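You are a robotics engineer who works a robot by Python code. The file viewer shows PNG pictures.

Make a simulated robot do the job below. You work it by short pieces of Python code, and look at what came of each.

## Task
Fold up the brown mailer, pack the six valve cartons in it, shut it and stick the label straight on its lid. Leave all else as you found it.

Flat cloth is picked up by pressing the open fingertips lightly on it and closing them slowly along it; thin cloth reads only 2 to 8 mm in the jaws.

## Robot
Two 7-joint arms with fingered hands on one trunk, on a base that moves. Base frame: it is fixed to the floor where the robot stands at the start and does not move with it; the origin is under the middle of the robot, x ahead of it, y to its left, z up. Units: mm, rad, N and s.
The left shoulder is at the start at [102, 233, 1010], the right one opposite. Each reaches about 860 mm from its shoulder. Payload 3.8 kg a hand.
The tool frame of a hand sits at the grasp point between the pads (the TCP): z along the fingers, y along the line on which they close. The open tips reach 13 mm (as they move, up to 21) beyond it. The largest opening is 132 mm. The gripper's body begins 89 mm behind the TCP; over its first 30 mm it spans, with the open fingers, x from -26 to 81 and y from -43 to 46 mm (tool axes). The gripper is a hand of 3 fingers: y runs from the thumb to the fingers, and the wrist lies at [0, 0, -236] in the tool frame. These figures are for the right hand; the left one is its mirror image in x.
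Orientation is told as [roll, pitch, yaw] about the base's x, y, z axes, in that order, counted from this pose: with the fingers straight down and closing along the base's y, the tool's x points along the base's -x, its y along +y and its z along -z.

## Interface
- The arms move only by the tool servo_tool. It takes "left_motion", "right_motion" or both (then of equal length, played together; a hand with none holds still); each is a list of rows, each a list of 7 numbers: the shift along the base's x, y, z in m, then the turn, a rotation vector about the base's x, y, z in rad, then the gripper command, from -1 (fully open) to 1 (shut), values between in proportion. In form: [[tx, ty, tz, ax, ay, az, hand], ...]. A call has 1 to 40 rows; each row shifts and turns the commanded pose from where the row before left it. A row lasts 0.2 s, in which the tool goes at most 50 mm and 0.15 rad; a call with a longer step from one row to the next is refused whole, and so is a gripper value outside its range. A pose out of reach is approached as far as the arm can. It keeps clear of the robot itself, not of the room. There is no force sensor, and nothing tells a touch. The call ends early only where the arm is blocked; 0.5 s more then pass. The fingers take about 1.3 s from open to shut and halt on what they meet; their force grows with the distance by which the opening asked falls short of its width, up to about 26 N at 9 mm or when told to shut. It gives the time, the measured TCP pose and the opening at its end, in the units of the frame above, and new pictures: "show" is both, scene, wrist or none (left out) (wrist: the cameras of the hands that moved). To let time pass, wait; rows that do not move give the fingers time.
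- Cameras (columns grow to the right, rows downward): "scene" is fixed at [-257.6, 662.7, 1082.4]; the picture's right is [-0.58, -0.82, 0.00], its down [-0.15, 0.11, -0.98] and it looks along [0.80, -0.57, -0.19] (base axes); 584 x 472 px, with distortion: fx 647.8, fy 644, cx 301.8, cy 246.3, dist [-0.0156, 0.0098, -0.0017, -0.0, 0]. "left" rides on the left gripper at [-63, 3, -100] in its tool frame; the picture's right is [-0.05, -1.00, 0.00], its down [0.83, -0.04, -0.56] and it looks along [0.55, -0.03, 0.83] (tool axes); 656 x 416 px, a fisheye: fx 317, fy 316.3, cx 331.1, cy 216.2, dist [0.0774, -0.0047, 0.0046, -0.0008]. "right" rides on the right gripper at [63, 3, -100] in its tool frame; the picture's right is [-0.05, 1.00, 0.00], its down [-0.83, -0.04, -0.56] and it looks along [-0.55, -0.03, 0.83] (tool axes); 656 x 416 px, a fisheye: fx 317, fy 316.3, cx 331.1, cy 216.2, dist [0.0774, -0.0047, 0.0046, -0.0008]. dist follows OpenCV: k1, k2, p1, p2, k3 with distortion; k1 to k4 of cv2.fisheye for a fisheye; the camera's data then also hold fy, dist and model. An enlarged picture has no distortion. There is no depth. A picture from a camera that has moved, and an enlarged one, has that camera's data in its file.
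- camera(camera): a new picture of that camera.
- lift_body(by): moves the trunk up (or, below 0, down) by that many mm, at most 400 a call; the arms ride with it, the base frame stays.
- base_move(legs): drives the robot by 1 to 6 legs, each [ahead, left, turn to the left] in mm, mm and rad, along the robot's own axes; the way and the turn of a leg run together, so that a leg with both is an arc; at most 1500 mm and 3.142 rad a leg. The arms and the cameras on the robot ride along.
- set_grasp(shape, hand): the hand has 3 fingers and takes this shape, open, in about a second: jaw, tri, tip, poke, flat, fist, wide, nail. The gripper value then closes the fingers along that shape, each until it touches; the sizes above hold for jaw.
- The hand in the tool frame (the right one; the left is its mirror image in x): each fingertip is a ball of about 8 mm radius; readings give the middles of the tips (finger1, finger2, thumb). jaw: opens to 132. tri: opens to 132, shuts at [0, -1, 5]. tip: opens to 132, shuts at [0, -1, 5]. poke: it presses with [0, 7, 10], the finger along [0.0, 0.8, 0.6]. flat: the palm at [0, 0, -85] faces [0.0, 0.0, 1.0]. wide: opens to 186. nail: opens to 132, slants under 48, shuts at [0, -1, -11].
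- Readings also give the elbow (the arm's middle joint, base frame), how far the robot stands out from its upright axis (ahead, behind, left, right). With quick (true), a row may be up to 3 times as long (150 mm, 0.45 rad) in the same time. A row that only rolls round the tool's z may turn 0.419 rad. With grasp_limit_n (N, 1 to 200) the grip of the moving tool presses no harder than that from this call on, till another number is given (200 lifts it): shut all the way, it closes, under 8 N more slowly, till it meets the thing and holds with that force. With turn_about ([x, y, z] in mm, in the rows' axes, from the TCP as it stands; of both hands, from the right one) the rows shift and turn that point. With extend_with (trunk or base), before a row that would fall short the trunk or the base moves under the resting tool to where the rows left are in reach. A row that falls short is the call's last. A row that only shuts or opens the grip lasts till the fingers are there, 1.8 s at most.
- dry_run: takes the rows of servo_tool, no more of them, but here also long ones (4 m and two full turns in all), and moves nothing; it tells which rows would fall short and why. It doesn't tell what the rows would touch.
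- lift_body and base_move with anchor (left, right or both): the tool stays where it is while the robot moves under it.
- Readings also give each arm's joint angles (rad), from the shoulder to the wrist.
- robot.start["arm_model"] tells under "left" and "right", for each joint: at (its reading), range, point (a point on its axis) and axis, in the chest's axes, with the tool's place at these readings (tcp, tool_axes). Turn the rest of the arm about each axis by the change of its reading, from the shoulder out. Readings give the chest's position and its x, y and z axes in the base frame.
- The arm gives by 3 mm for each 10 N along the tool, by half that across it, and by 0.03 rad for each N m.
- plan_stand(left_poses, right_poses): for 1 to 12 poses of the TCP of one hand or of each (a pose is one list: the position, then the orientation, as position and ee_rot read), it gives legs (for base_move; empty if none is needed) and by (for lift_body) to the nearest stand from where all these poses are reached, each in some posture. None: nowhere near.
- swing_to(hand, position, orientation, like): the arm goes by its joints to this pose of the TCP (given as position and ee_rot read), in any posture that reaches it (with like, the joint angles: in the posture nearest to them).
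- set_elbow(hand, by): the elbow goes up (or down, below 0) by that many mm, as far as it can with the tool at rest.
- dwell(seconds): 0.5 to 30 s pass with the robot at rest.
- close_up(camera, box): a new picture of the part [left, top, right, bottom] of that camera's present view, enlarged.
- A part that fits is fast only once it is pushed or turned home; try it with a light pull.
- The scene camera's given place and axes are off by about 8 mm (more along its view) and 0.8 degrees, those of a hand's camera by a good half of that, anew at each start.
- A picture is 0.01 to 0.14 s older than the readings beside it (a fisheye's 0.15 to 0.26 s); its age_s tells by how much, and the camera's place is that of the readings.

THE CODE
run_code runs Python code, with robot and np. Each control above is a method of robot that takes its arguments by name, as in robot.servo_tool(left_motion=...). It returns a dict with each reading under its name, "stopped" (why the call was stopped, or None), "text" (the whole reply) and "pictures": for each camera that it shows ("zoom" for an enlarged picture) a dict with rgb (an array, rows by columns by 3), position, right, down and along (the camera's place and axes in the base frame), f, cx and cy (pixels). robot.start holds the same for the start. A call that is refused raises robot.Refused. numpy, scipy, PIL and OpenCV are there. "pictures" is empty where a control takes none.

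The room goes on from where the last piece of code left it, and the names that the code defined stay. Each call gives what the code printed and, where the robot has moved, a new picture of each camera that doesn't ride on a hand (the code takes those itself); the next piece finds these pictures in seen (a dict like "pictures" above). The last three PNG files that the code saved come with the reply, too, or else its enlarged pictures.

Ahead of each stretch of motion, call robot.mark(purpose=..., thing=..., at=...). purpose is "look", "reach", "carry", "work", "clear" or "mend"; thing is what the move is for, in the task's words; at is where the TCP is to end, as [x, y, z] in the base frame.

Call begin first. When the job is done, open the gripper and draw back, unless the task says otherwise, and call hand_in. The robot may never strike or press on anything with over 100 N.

Request:
begin()

```text
The code runs in /workdir/runs/start0.
t: 0.0
left_position: [435.6, -60.2, 955.9]
left_ee_rot: [0.0, 0.001, 0.001]
left_opening: 132.0
left_shape: jaw
left_fingertips: [[-12.2, 74.3, 4.0], [11.6, 74.5, 5.2], [-0.5, -75.0, 3.5]]
left_joint angles: [2.311, 0.548, -1.005, 1.576, -1.351, 1.916, 0.038]
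left_elbow: [415.8, 215.9, 1087.9]
right_position: [304.1, -368.8, 980.3]
right_ee_rot: [0.0, 0.0, 0.0]
right_opening: 131.9
right_shape: jaw
right_fingertips: [[12.2, 73.9, 4.9], [-12.9, 74.2, 4.7], [-0.9, -75.5, 3.4]]
right_joint angles: [-0.351, 1.77, 1.621, 2.15, -0.979, 2.011, 2.438]
right_elbow: [114.4, -552.1, 1077.0]
trunk travel left (down, up): [-300.0, 182.0]
robot x, y, heading: [1.4, -0.1, -0.003]
stands out: [523.0, 289.0, 303.0, 623.0]
chest position: [55.1, 0.7, 1001.1]
chest axes: [[0.8433, 0.0, -0.5375], [0.0, 1.0, 0.0], [0.5375, 0.0, 0.8433]]
at 0 s; pictures: scene
```

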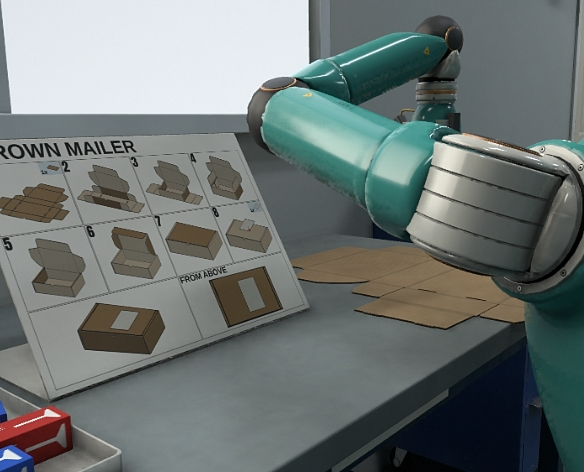

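```python
from PIL import Image
import json
print({k:v for k,v in robot.start.items() if k not in ('pictures','text')})
def save(p,name,scale=1):
    im=Image.fromarray(p['rgb'].astype(np.uint8))
    if scale!=1: im=im.resize((int(im.width*scale),int(im.height*scale)),Image.LANCZOS)
    im.save(name)
L=robot.camera(camera='left'); R=robot.camera(camera='right')
print(L['text'])
pl=L['pictures']['left']; pr=R['pictures']['right']
print({k:v for k,v in pl.items() if k!='rgb'})
save(pl,'l.png',2); save(pr,'r.png',2)
z=robot.close_up(camera='scene',box=[0,130,320,400])
print({k:v for k,v in z['pictures']['zoom'].items() if k!='rgb'}, z['pictures']['zoom']['rgb'].shape)
save(z['pictures']['zoom'],'z.png')
```

```text
{'stopped': None, 't': 0.0, 'left_position': [435.6, -60.2, 955.9], 'left_ee_rot': [0.0, 0.001, 0.001], 'left_opening': 132.0, 'left_shape': 'jaw', 'left_fingertips': [[-12.2, 74.3, 4.0], [11.6, 74.5, 5.2], [-0.5, -75.0, 3.5]], 'left_joint angles': [2.311, 0.548, -1.005, 1.576, -1.351, 1.916, 0.038], 'left_elbow': [415.8, 215.9, 1087.9], 'right_position': [304.1, -368.8, 980.3], 'right_ee_rot': [0.0, 0.0, 0.0], 'right_opening': 131.9, 'right_shape': 'jaw', 'right_fingertips': [[12.2, 73.9, 4.9], [-12.9, 74.2, 4.7], [-0.9, -75.5, 3.4]], 'right_joint angles': [-0.351, 1.77, 1.621, 2.15, -0.979, 2.011, 2.438], 'right_elbow': [114.4, -552.1, 1077.0], 'trunk travel left (down, up)': [-300.0, 182.0], 'robot x, y, heading': [1.4, -0.1, -0.003], 'stands out': [523.0, 289.0, 303.0, 623.0], 'chest position': [55.1, 0.7, 1001.1], 'chest axes': [[0.8433, 0.0, -0.5375], [0.0, 1.0, 0.0], [0.5375, 0.0, 0.8433]], 'arm_model': {'left': {'at': [2.31047, 0.54873, -1.00479, 1.57551, -1.35176, 1.91637, 0.03752], 'range': [[-1.15192, 2.96706], [-0.40143, 2.56563], [-2.56563, 2.56563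], [0.03491, 2.51327], [-2.86234, 2.86234], [-2.00713, 2.00713], [-3.00197, 3.00197]], 'point': [[20.0, 173.9, 0.0], [35.1, 232.8, 32.6], [104.3, 236.9, 100.0], [259.7, 218.6, 265.3], [260.8, 130.2, 311.4], [218.0, -60.1, 365.5], [247.6, -60.1, 319.1]], 'axis': [[0.0, -0.9553, -0.2955], [-0.674, -0.2183, 0.7057], [-0.7159, -0.0422, -0.6969], [0.6665, -0.3387, -0.6642], [0.2113, 0.9402, -0.2673], [0.8427, -0.0367, 0.5371], [-0.5375, 0.0002, 0.8433]], 'slides': [False, False, False, False, False, False, False], 'tcp': [345.0, -60.1, 166.2], 'tool_axes': [[-0.8433, -0.0009, -0.5375], [-0.0006, 1.0, -0.0007], [0.5375, -0.0002, -0.8433]]}, 'right': {'at': [-0.35099, 1.76959, 1.62071, 2.14955, -0.97965, 2.00992, 2.43788], 'range': [[-1.15192, 2.96706], [-0.40143, 2.56563], [-2.56563, 2.56563], [0.03491, 2.51327], [-2.86234, 2.86234], [-2.00713, 2.00713], [-3.00197, 3.00197]], 'point': [[20.0, -173.9, 0.0], [13.0, -242.5, 1.2], [9.6, -337.2, 20.9], [10.5, -552.6, 94.5], [39.7, -508.1, 178.8], [93.5, -368.6, 315.2], [123.1, -368.6, 268.8]], 'axis': [[0.0, -0.9553, 0.2955], [-0.939, 0.1016, 0.3285], [-0.0347, -0.9785, 0.2034], [-0.9549, 0.0925, 0.2821], [0.2658, 0.6896, 0.6737], [-0.642, 0.6479, -0.4099], [0.5379, -0.0004, -0.843]], 'slides': [False, False, False, False, False, False, False], 'tcp': [220.7, -368.7, 115.9], 'tool_axes': [[-0.843, 0.0011, -0.5379], [0.0011, 1.0, 0.0003], [0.5379, -0.0004, -0.843]]}}}
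taken
{'position': array([ 499.3,  -57. , 1058.1]), 'right': array([ 0.0524, -0.9986,  0.0012]), 'down': array([-0.831 , -0.0429,  0.5546]), 'along': array([-0.5537, -0.03  , -0.8321]), 'f': 317.0, 'cx': 331.1, 'cy': 216.2, 'fy': 316.3, 'dist': array([ 0.0774, -0.0047,  0.0046, -0.0008]), 'model': 'fisheye', 'age_s': 0.238}
{'position': array([-257.6,  662.7, 1082.4]), 'right': array([-0.5768, -0.8169,  0.    ]), 'down': array([-0.1527,  0.1078, -0.9824]), 'along': array([ 0.8025, -0.5666, -0.187 ]), 'f': 1128.4, 'cx': 535.3, 'cy': 203.7, 'age_s': 0.106} (475, 584, 3)
at 0 s; pictures: l.png, r.png, z.png
```

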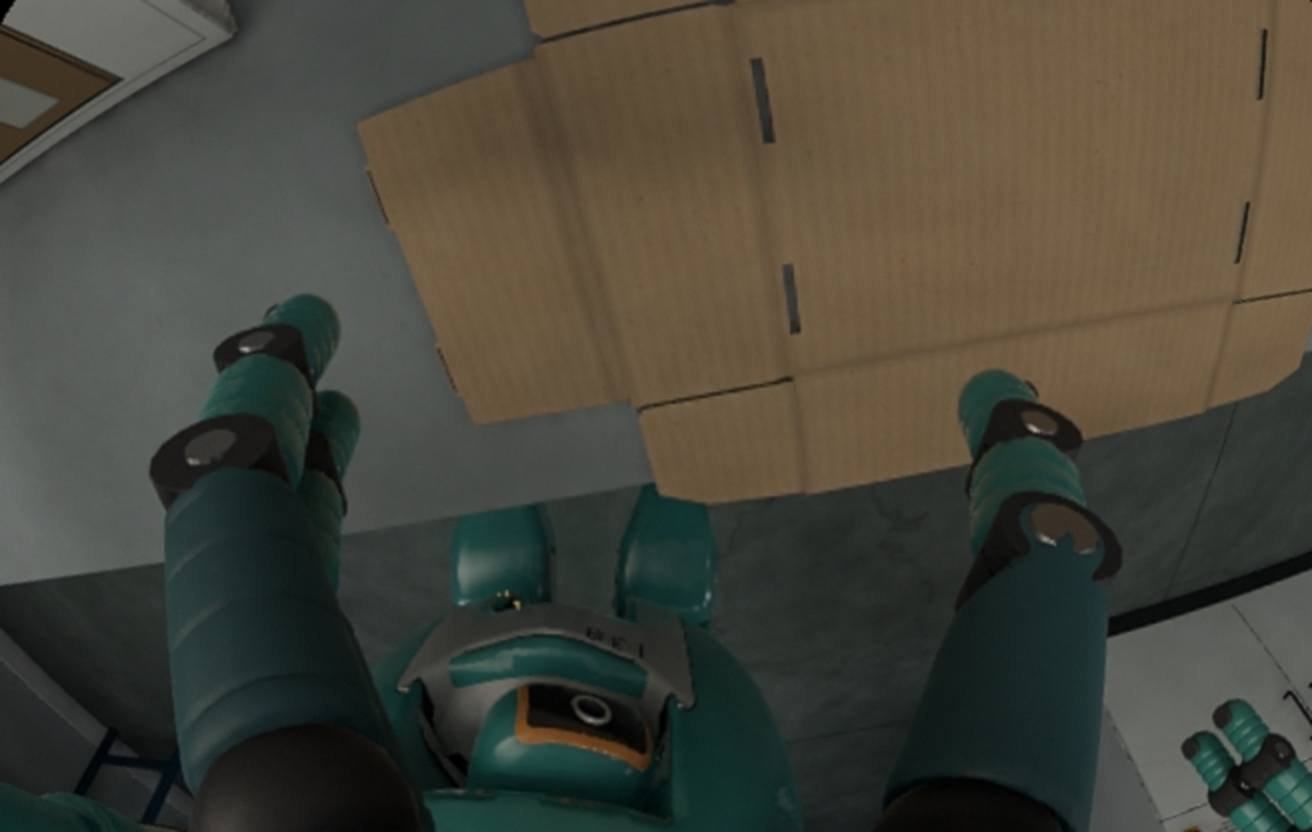

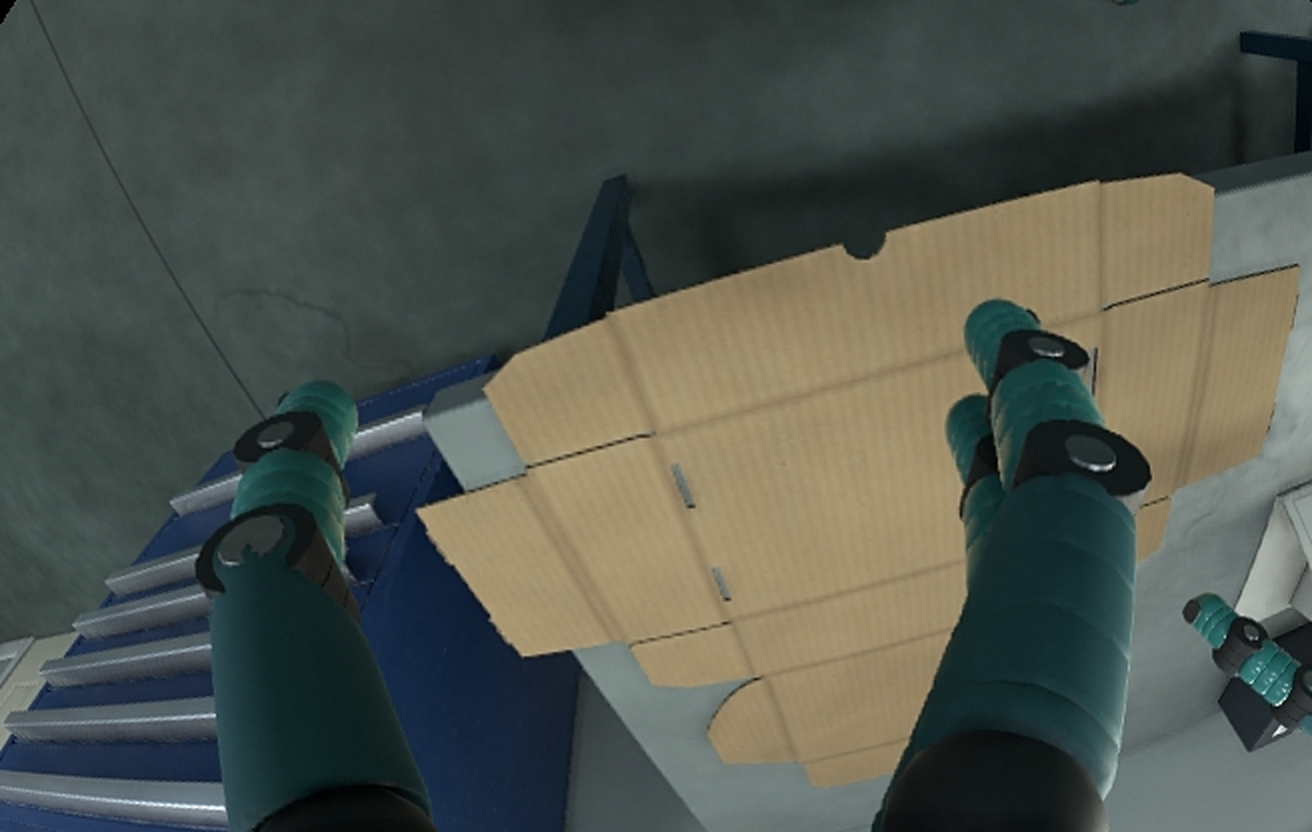

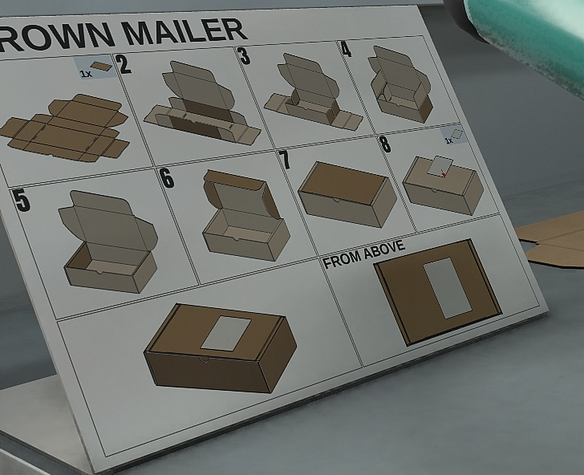

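```python
def zoom(cam,box,name=None,scale=1):
    z=robot.close_up(camera=cam,box=box)['pictures']['zoom']
    if name: save(z,name,scale)
    return z
a=zoom('scene',[0,150,130,230]); b=zoom('scene',[130,145,260,225]); c=zoom('scene',[10,220,140,305]); d=zoom('scene',[150,195,280,275])
def mosaic(ps,name,cols=2,scale=1):
    ims=[Image.fromarray((p['rgb'] if isinstance(p,dict) else p).astype(np.uint8)) for p in ps]
    w=max(i.width for i in ims);h=max(i.height for i in ims)
    rows=(len(ims)+cols-1)//cols
    M=Image.new('RGB',(w*cols,h*rows))
    for k,i in enumerate(ims): M.paste(i,((k%cols)*w,(k//cols)*h))
    if scale!=1: M=M.resize((int(M.width*scale),int(M.height*scale)),Image.LANCZOS)
    M.save(name)
mosaic([a,b,c,d],'m.png',2,1.4)
e=zoom('scene',[70,290,180,370]); f=zoom('scene',[190,255,300,335]); g=zoom('scene',[0,370,130,472]); h=zoom('scene',[280,230,540,350])
mosaic([e,f,g,h],'m2.png',2,1.3)
```

```text
at 0 s; pictures: m.png, m2.png
```

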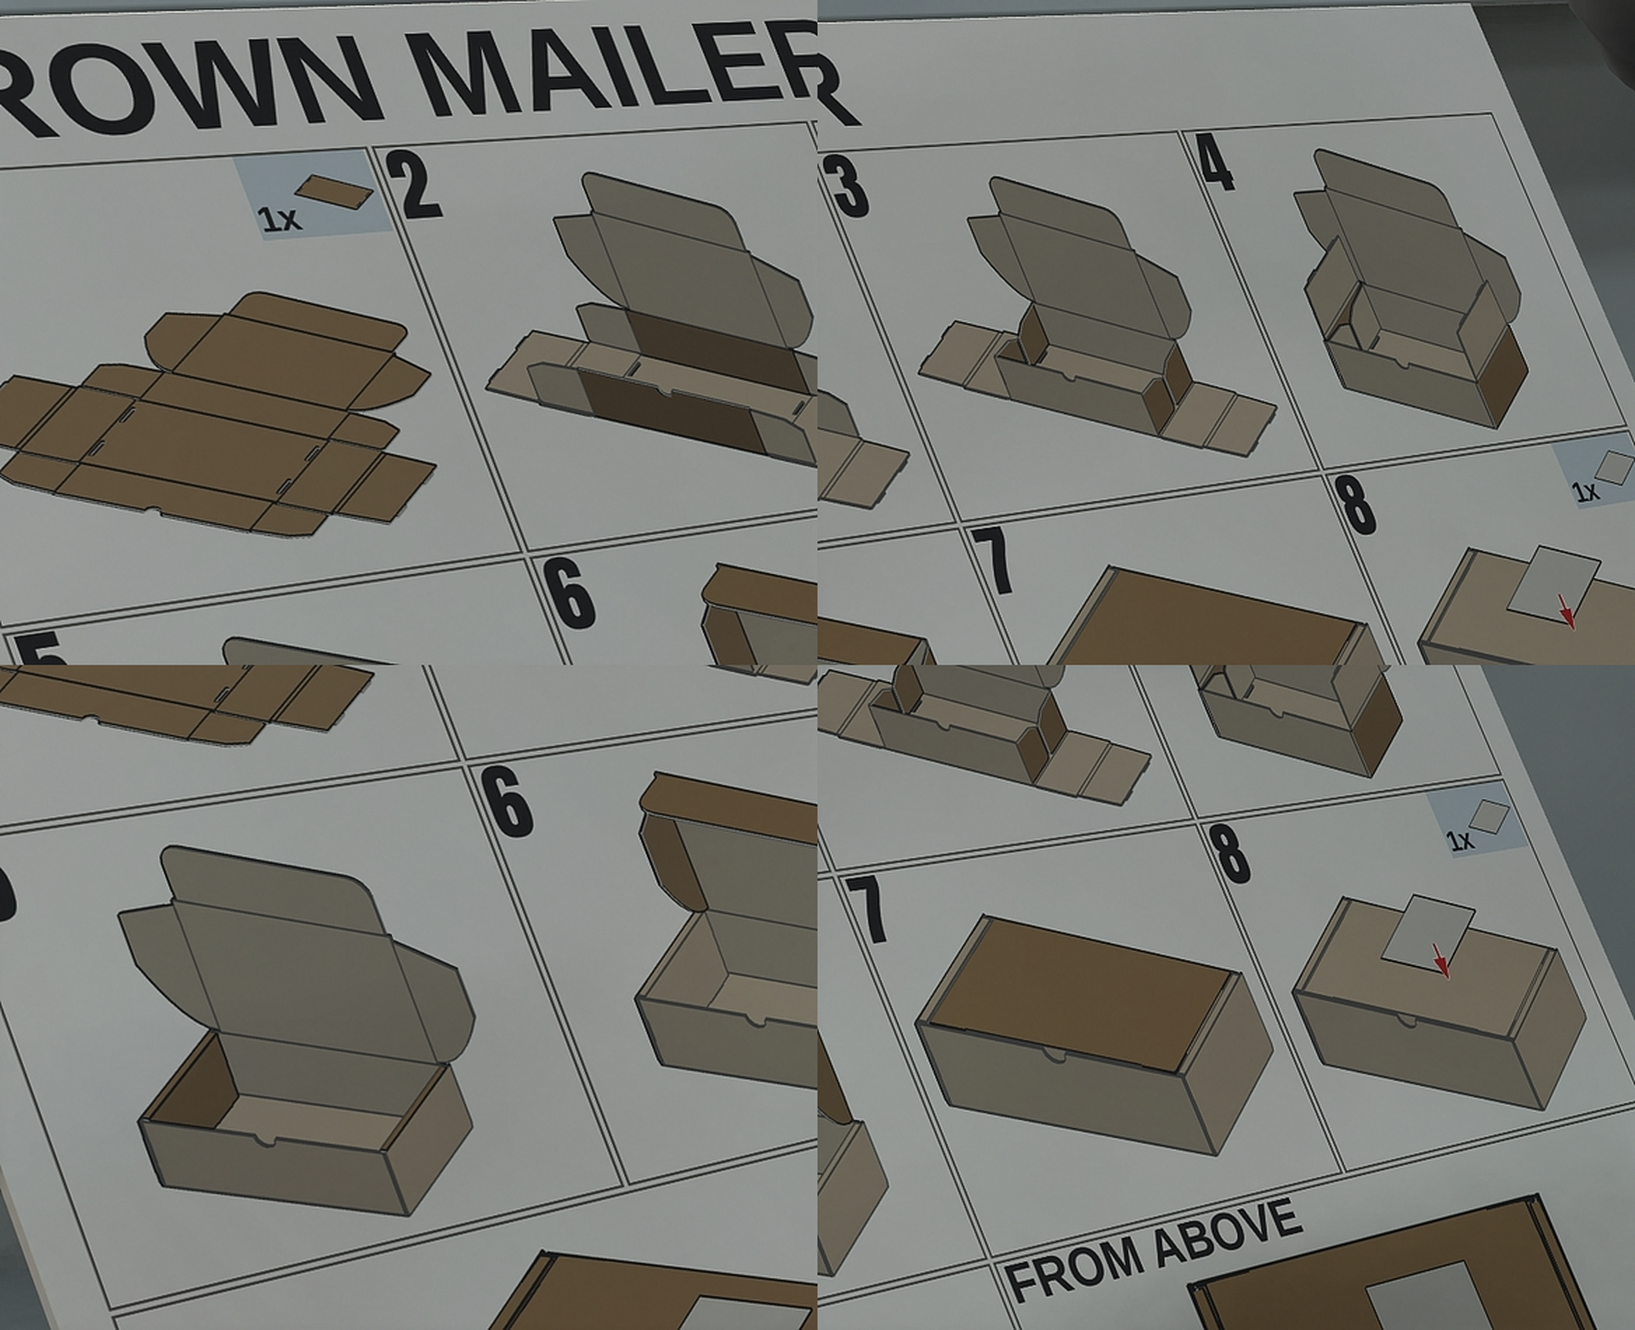

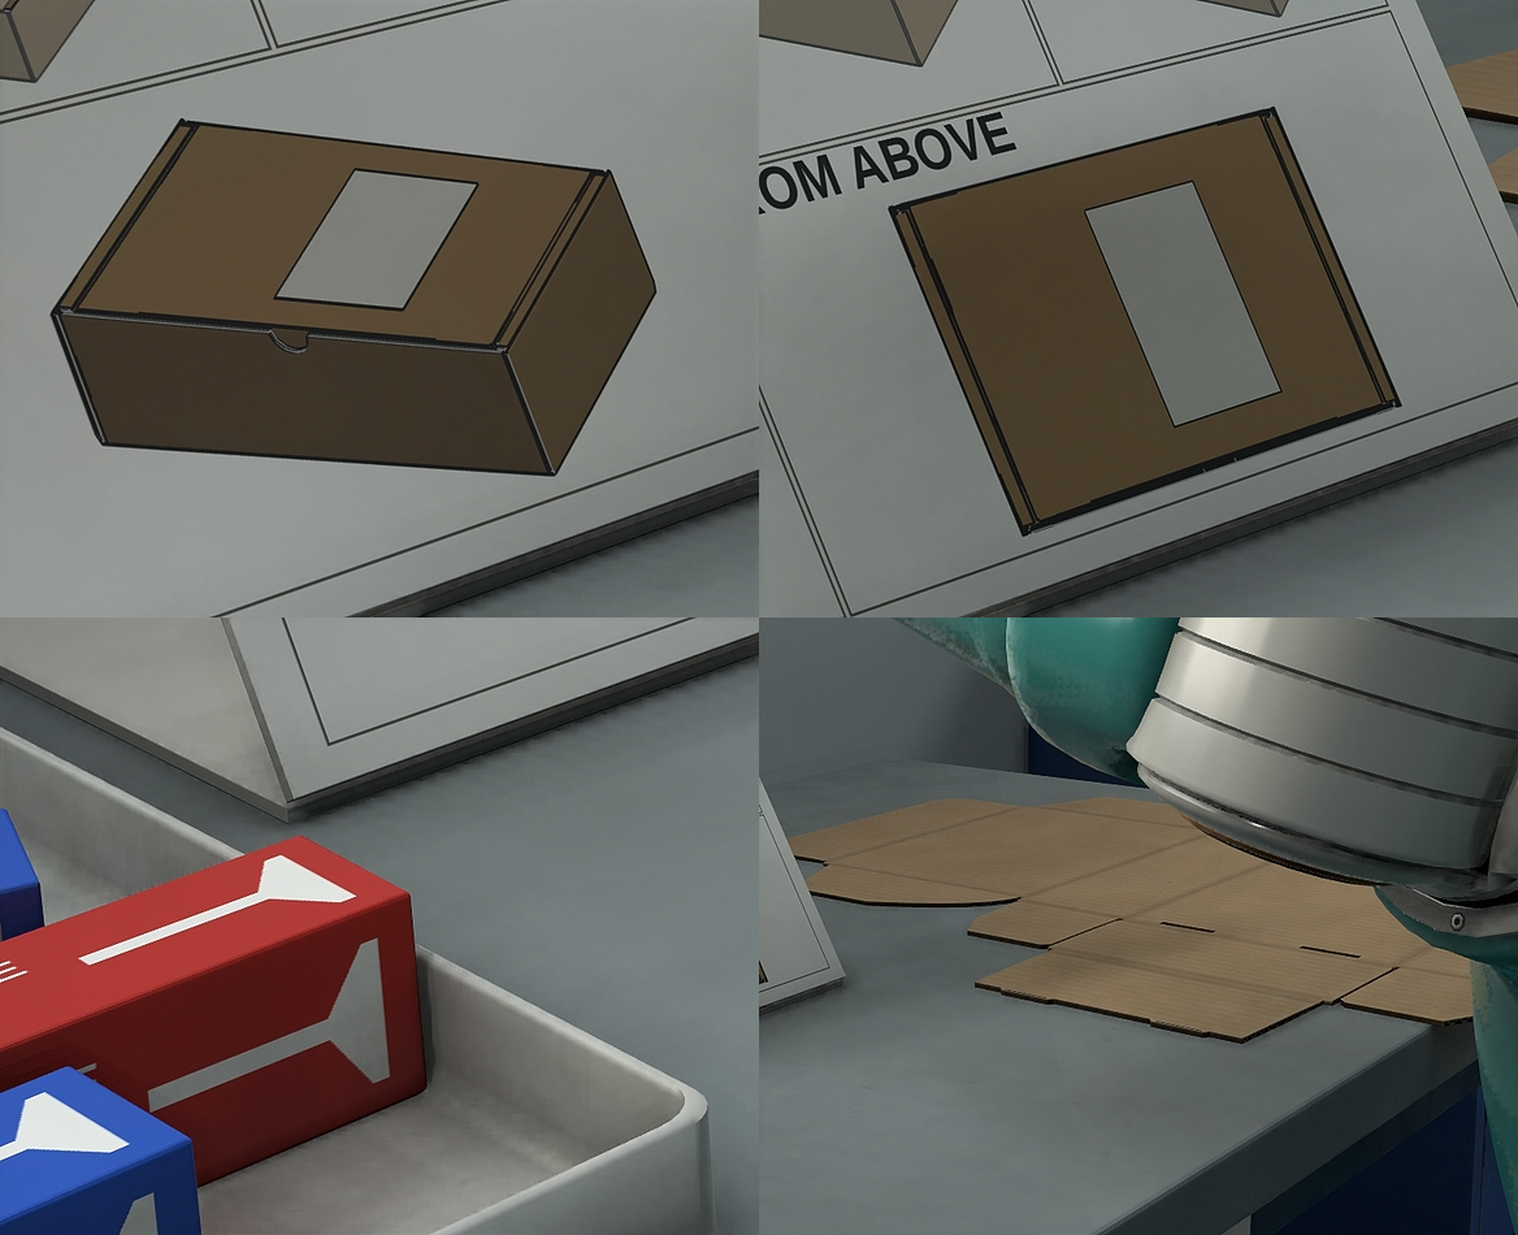

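```python
import cv2
from scipy.spatial.transform import Rotation as Rot
from scipy.optimize import least_squares
np.set_printoptions(precision=3,suppress=True,linewidth=160)
def camR(p): return np.stack([p['right'],p['down'],p['along']],1)
def ray(p,uv):
    uv=np.asarray(uv,float).reshape(-1,2)
    fy=p.get('fy',p['f'])
    K=np.array([[p['f'],0,p['cx']],[0,fy,p['cy']],[0,0,1]])
    if p.get('model')=='fisheye':
        x=(uv[:,0]-p['cx'])/p['f'];y=(uv[:,1]-p['cy'])/fy
        td=np.hypot(x,y);t=td.copy();k=p['dist']
        for _ in range(20):
            f=t*(1+k[0]*t**2+k[1]*t**4+k[2]*t**6+k[3]*t**8)-td
            t-=f/(1+3*k[0]*t**2+5*k[1]*t**4+7*k[2]*t**6+9*k[3]*t**8)
        s=np.sin(t)/np.maximum(td,1e-9)
        d=np.stack([x*s,y*s,np.cos(t)],1)
    elif p.get('dist') is not None and np.any(p['dist']):
        n=cv2.undistortPoints(uv.reshape(-1,1,2),K,np.array(p['dist'],float)).reshape(-1,2)
        d=np.c_[n,np.ones(len(n))]
    else:
        d=np.stack([(uv[:,0]-p['cx'])/p['f'],(uv[:,1]-p['cy'])/fy,np.ones(len(uv))],1)
    d=d@camR(p).T
    return d/np.linalg.norm(d,axis=1,keepdims=True)
def proj(p,X):
    X=np.asarray(X,float).reshape(-1,3)
    c=(X-p['position'])@camR(p)
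    fy=p.get('fy',p['f'])
    if p.get('model')=='fisheye':
        r=np.hypot(c[:,0],c[:,1]);t=np.arctan2(r,c[:,2]);k=p['dist']
        td=t*(1+k[0]*t**2+k[1]*t**4+k[2]*t**6+k[3]*t**8)
        td=np.where(t>1.6,50,td)
        s=td/np.maximum(r,1e-9)
        return np.stack([c[:,0]*s*p['f']+p['cx'],c[:,1]*s*fy+p['cy']],1)
    zz=np.where(c[:,2]>1,c[:,2],1e-3)
    x=c[:,0]/zz;y=c[:,1]/zz
    if p.get('dist') is not None and np.any(p['dist']):
        k1,k2,p1,p2,k3=p['dist'];r2=x*x+y*y
        g=1+k1*r2+k2*r2**2+k3*r2**3
        x,y=x*g+2*p1*x*y+p2*(r2+2*x*x),y*g+p1*(r2+2*y*y)+2*p2*x*y
    return np.stack([x*p['f']+p['cx'],y*fy+p['cy']],1)
def onz(p,uv,z):
    d=ray(p,uv);t=(z-p['position'][2])/d[:,2]
    return p['position']+d*t[:,None]
def tri(obs):
    A=np.zeros((3,3));b=np.zeros(3)
    for p,uv in obs:
        d=ray(p,uv)[0];M=np.eye(3)-np.outer(d,d);A+=M;b+=M@p['position']
    X=np.linalg.solve(A,b)
    return X,[float(np.linalg.norm(proj(p,X)[0]-uv)) for p,uv in obs]
def h2(u,v): return np.array([(u+.5)/2-.5,(v+.5)/2-.5])
pairs=[((640,409),(1209,284)),((792,379),(1104,308)),((1235,302),(652,435)),((1248,203),(676,466)),((1241,262),(691,506)),((1264,30),(716,569)),((1261,98),(727,599)),((806,493),(1100,181)),((476,423),(1299,265)),((360,123),(1258,462)),((1205,412),(608,313))]
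for a,b in pairs:
    print(a,b,tri([(pl,h2(*a)),(pr,h2(*b))]))
ps=robot.start['pictures']['scene']
print({k:v for k,v in ps.items() if k!='rgb'})
print({k:v for k,v in pr.items() if k!='rgb'})
```

```text
(640, 409) (1209, 284) (array([343.388, -56.934, 799.023]), [3.7048894671680754, 3.0141746757030945])
(792, 379) (1104, 308) (array([ 361.429, -128.218,  795.698]), [3.324606857001492, 2.8351442555542636])
(1235, 302) (652, 435) (array([ 429.451, -379.638,  795.759]), [4.171384799471699, 4.327902876357911])
(1248, 203) (676, 466) (array([ 475.836, -372.85 ,  776.115]), [4.29380896351419, 3.9390067149550134])
(1241, 262) (691, 506) (array([ 458.581, -356.902,  814.538]), [10.282022324271596, 9.723197788753692])
(1264, 30) (716, 569) (array([ 564.981, -347.965,  777.212]), [3.68606591812369, 2.714880420307825])
(1261, 98) (727, 599) (array([ 537.287, -336.738,  812.628]), [11.399291200190914, 8.670408036509345])
(806, 493) (1100, 181) (array([ 292.159, -148.063,  794.48 ]), [3.3341752777274865, 3.5308529506386446])
(476, 423) (1299, 265) (array([328.691,  25.243, 794.499]), [3.735745430561808, 2.9267987917389986])
(360, 123) (1258, 462) (array([476.   ,  60.195, 800.875]), [5.81167212311777, 3.1254184222296093])
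(1205, 412) (608, 313) (array([ 358.109, -396.942,  794.532]), [3.369698436920215, 4.239298247473102])
{'position': array([-257.6,  662.7, 1082.4]), 'right': array([-0.577, -0.817,  0.   ]), 'down': array([-0.153,  0.108, -0.982]), 'along': array([ 0.802, -0.567, -0.187]), 'f': 647.8, 'cx': 301.8, 'cy': 246.3, 'fy': 644.0, 'dist': array([-0.016,  0.01 , -0.002, -0.   ,  0.   ]), 'model': 'radial', 'age_s': 0.106}
{'position': array([ 241.5, -366.3, 1083. ]), 'right': array([ 0.052,  0.999, -0.   ]), 'down': array([ 0.83 , -0.043,  0.555]), 'along': array([ 0.555, -0.029, -0.832]), 'f': 317.0, 'cx': 331.1, 'cy': 216.2, 'fy': 316.3, 'dist': array([ 0.077, -0.005,  0.005, -0.001]), 'model': 'fisheye', 'age_s': 0.237}
at 0 s; pictures: none, as the robot has not moved
```

```python
def topview(p,z,x0,x1,y0,y1,s=1.5,grid=50,name=None):
    # up=+x, left=+y
    H=int((x1-x0)*s);W=int((y1-y0)*s)
    xs=x1-(np.arange(H)+.5)/s; ys=y1-(np.arange(W)+.5)/s
    X,Y=np.meshgrid(xs,ys,indexing='ij')
    uv=proj(p,np.stack([X.ravel(),Y.ravel(),np.full(X.size,z)],1)).astype(np.float32)
    im=cv2.remap(p['rgb'].astype(np.uint8),uv[:,0].reshape(H,W),uv[:,1].reshape(H,W),cv2.INTER_CUBIC)
    im=np.ascontiguousarray(im)
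    if grid:
        for x in np.arange(np.ceil(x0/grid)*grid,x1,grid):
            r=int((x1-x)*s); cv2.line(im,(0,r),(12,r),(255,255,0),1); cv2.putText(im,str(int(x)),(14,r+4),0,0.4,(255,255,0),1)
            for y in np.arange(np.ceil(y0/grid)*grid,y1,grid):
                cv2.circle(im,(int((y1-y)*s),r),1,(0,255,255),-1)
        for y in np.arange(np.ceil(y0/grid)*grid,y1,grid):
            c=int((y1-y)*s); cv2.line(im,(c,0),(c,12),(255,255,0),1); cv2.putText(im,str(int(y)),(c-12,24),0,0.4,(255,255,0),1)
    if name: Image.fromarray(im).save(name)
    return im
topview(pr,796,200,1000,-650,250,1.4,name='a.png');topview(pl,796,200,1000,-650,250,1.4,name='b.png');
topview(ps,794,0,1100,-650,750,1.0,name='c.png');
```

```text
at 0 s; pictures: a.png, b.png, c.png
```

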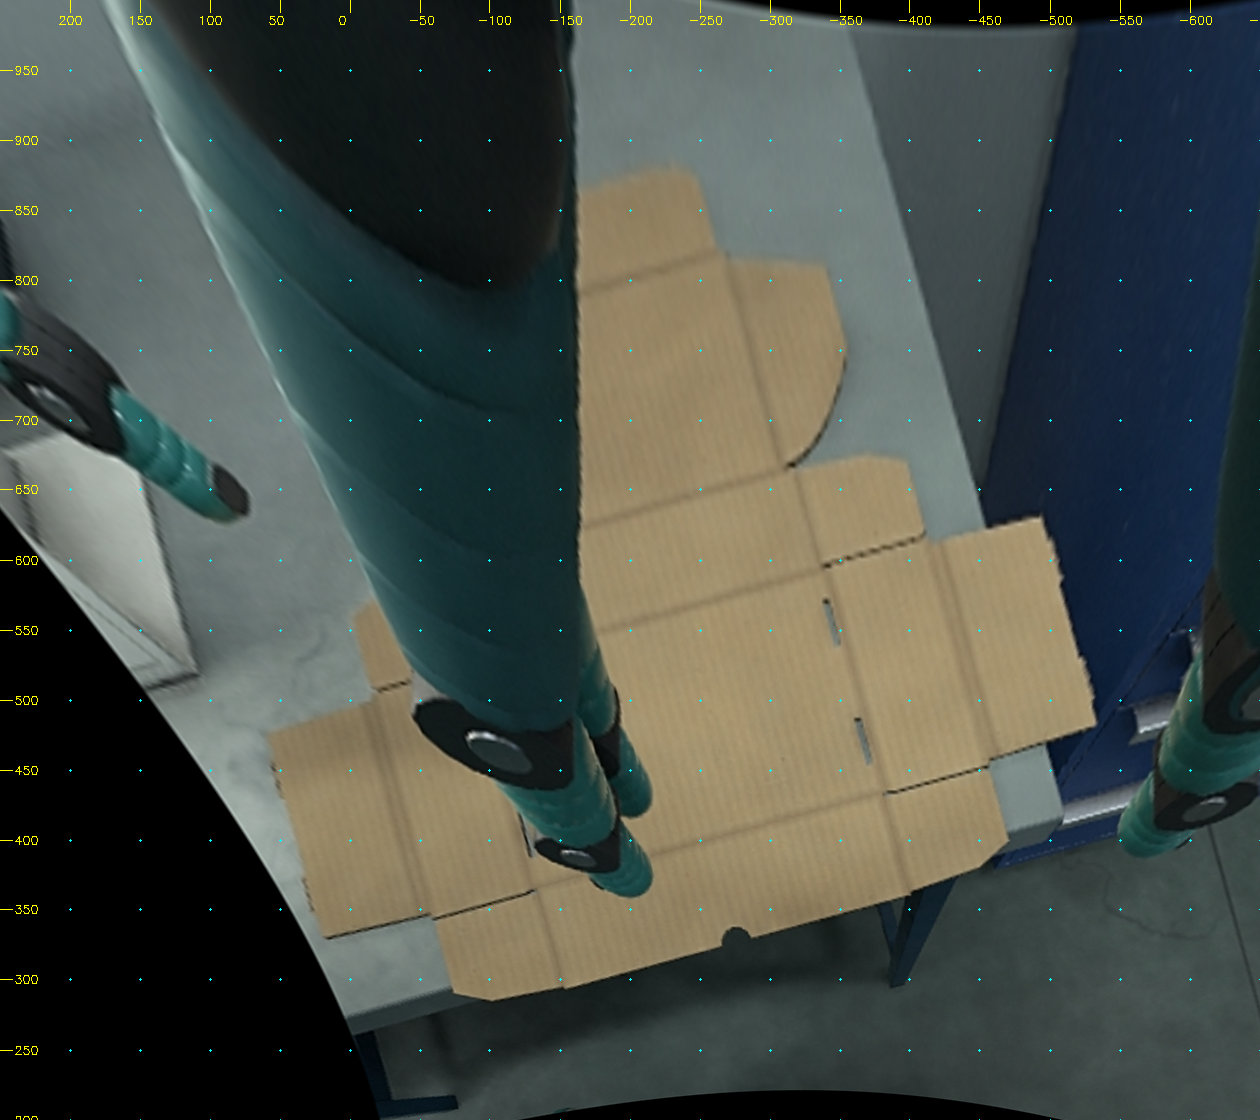

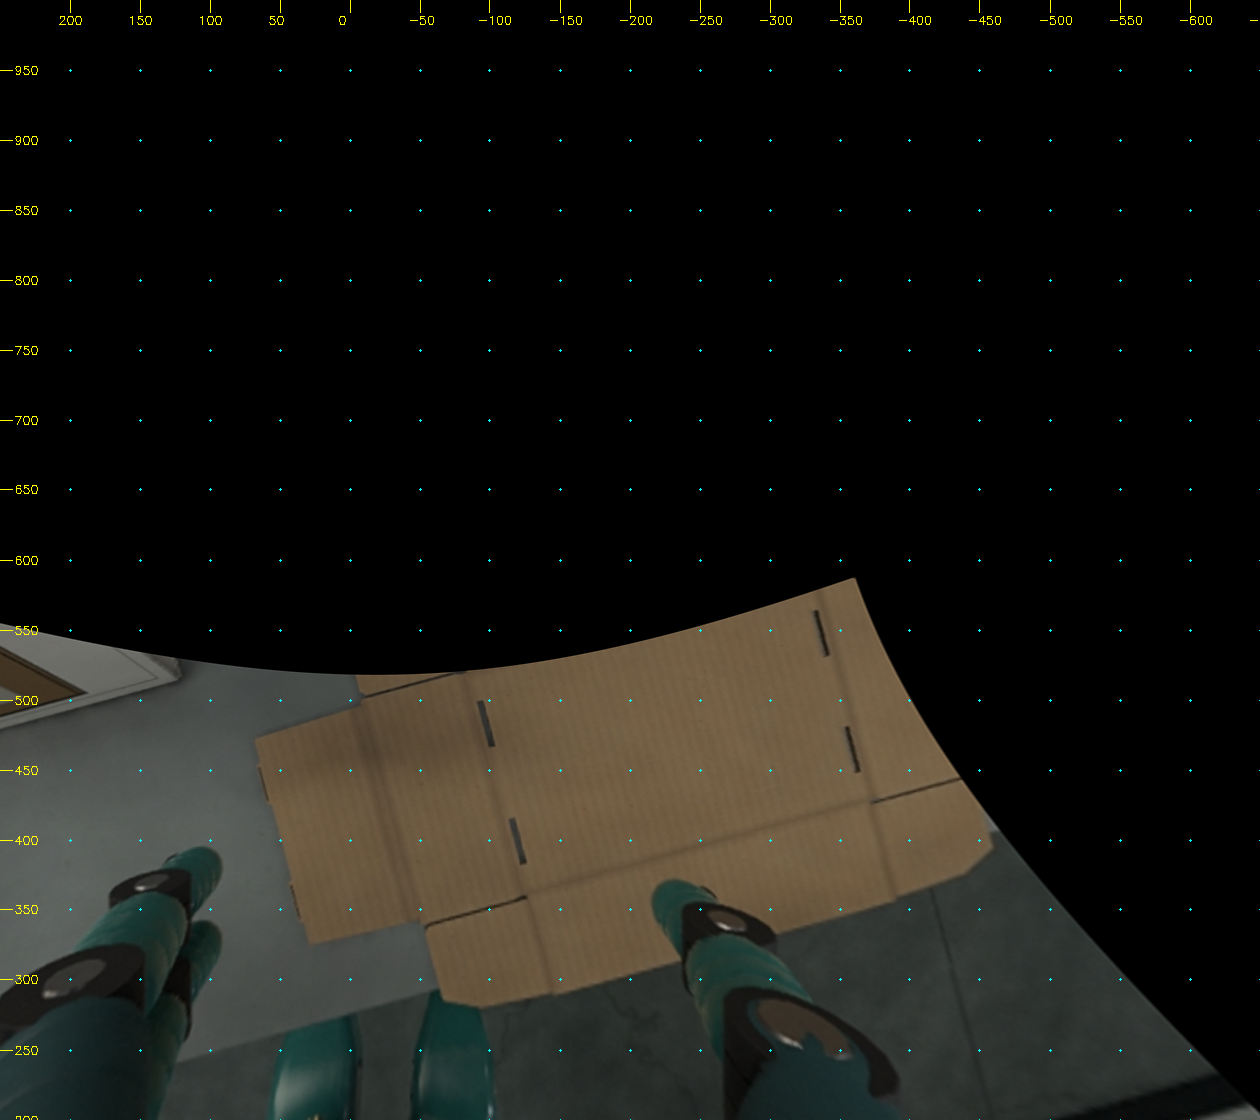

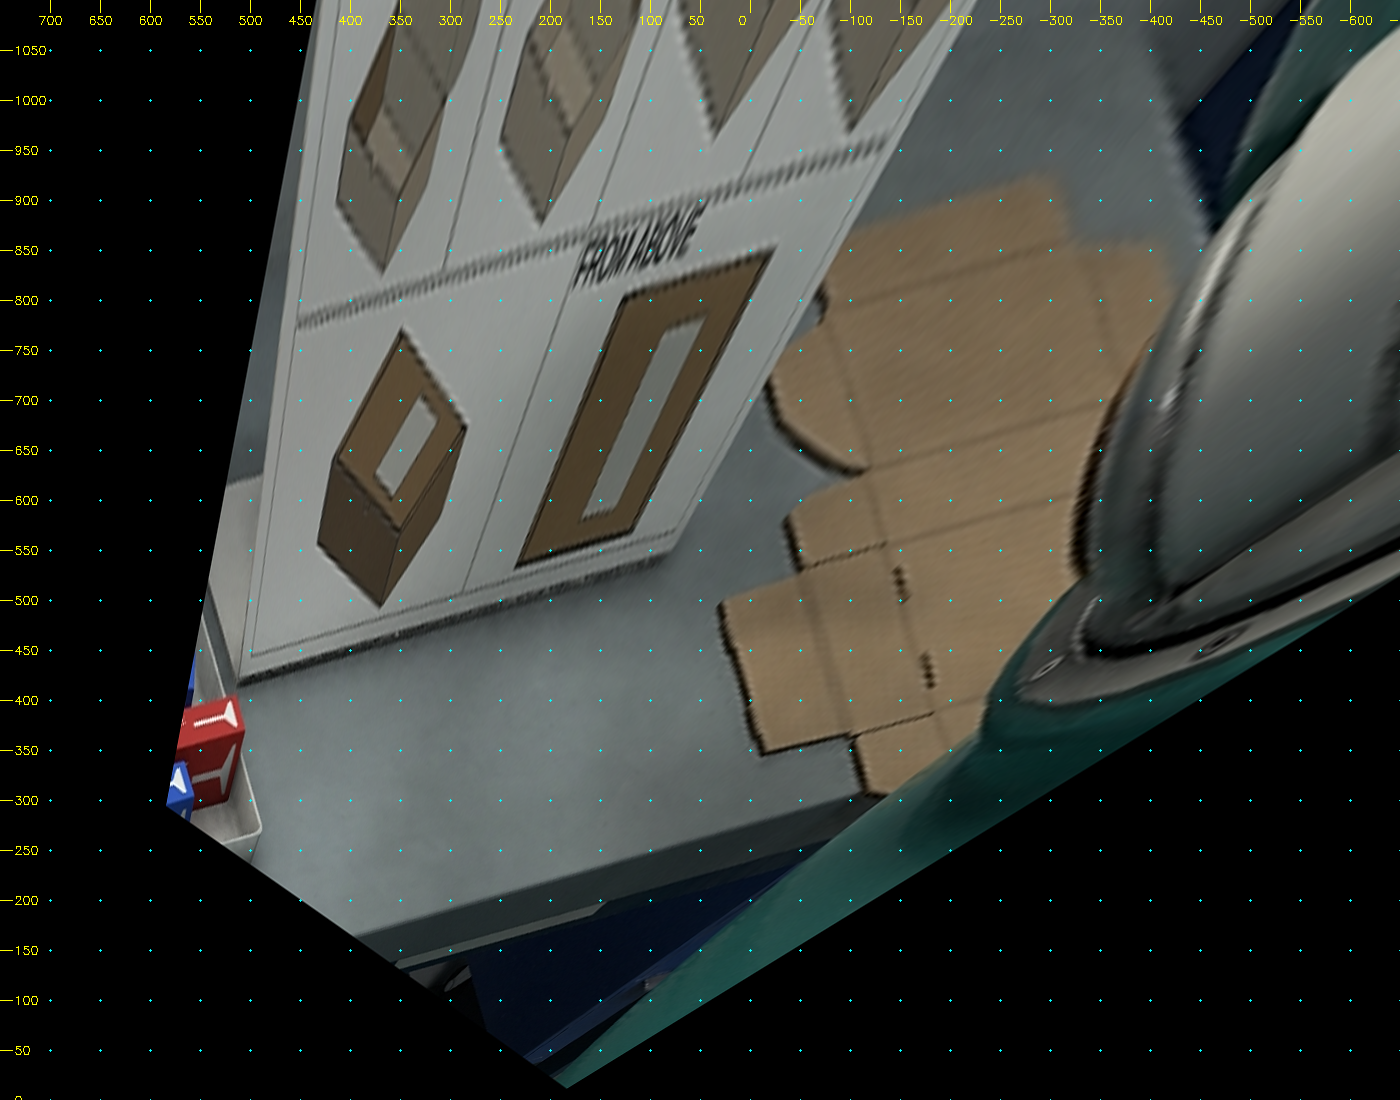

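```python
z1=zoom('right',[556,230,656,400],'a.png',1.5)
z2=zoom('right',[190,150,400,340],'b.png',2)
z3=zoom('left',[160,0,420,260],'c.png',2)
print(z1['rgb'].shape,z2['rgb'].shape,{k:v for k,v in z1.items() if k!='rgb'})
```

```text
(656, 656, 3) (656, 656, 3) {'position': array([ 241.5, -366.3, 1083. ]), 'right': array([ 0.052,  0.999, -0.   ]), 'down': array([ 0.83 , -0.043,  0.555]), 'along': array([ 0.555, -0.029, -0.832]), 'f': 749.9, 'cx': -590.4, 'cy': -38.0, 'age_s': 0.237}
at 0 s; pictures: a.png, b.png, c.png
```

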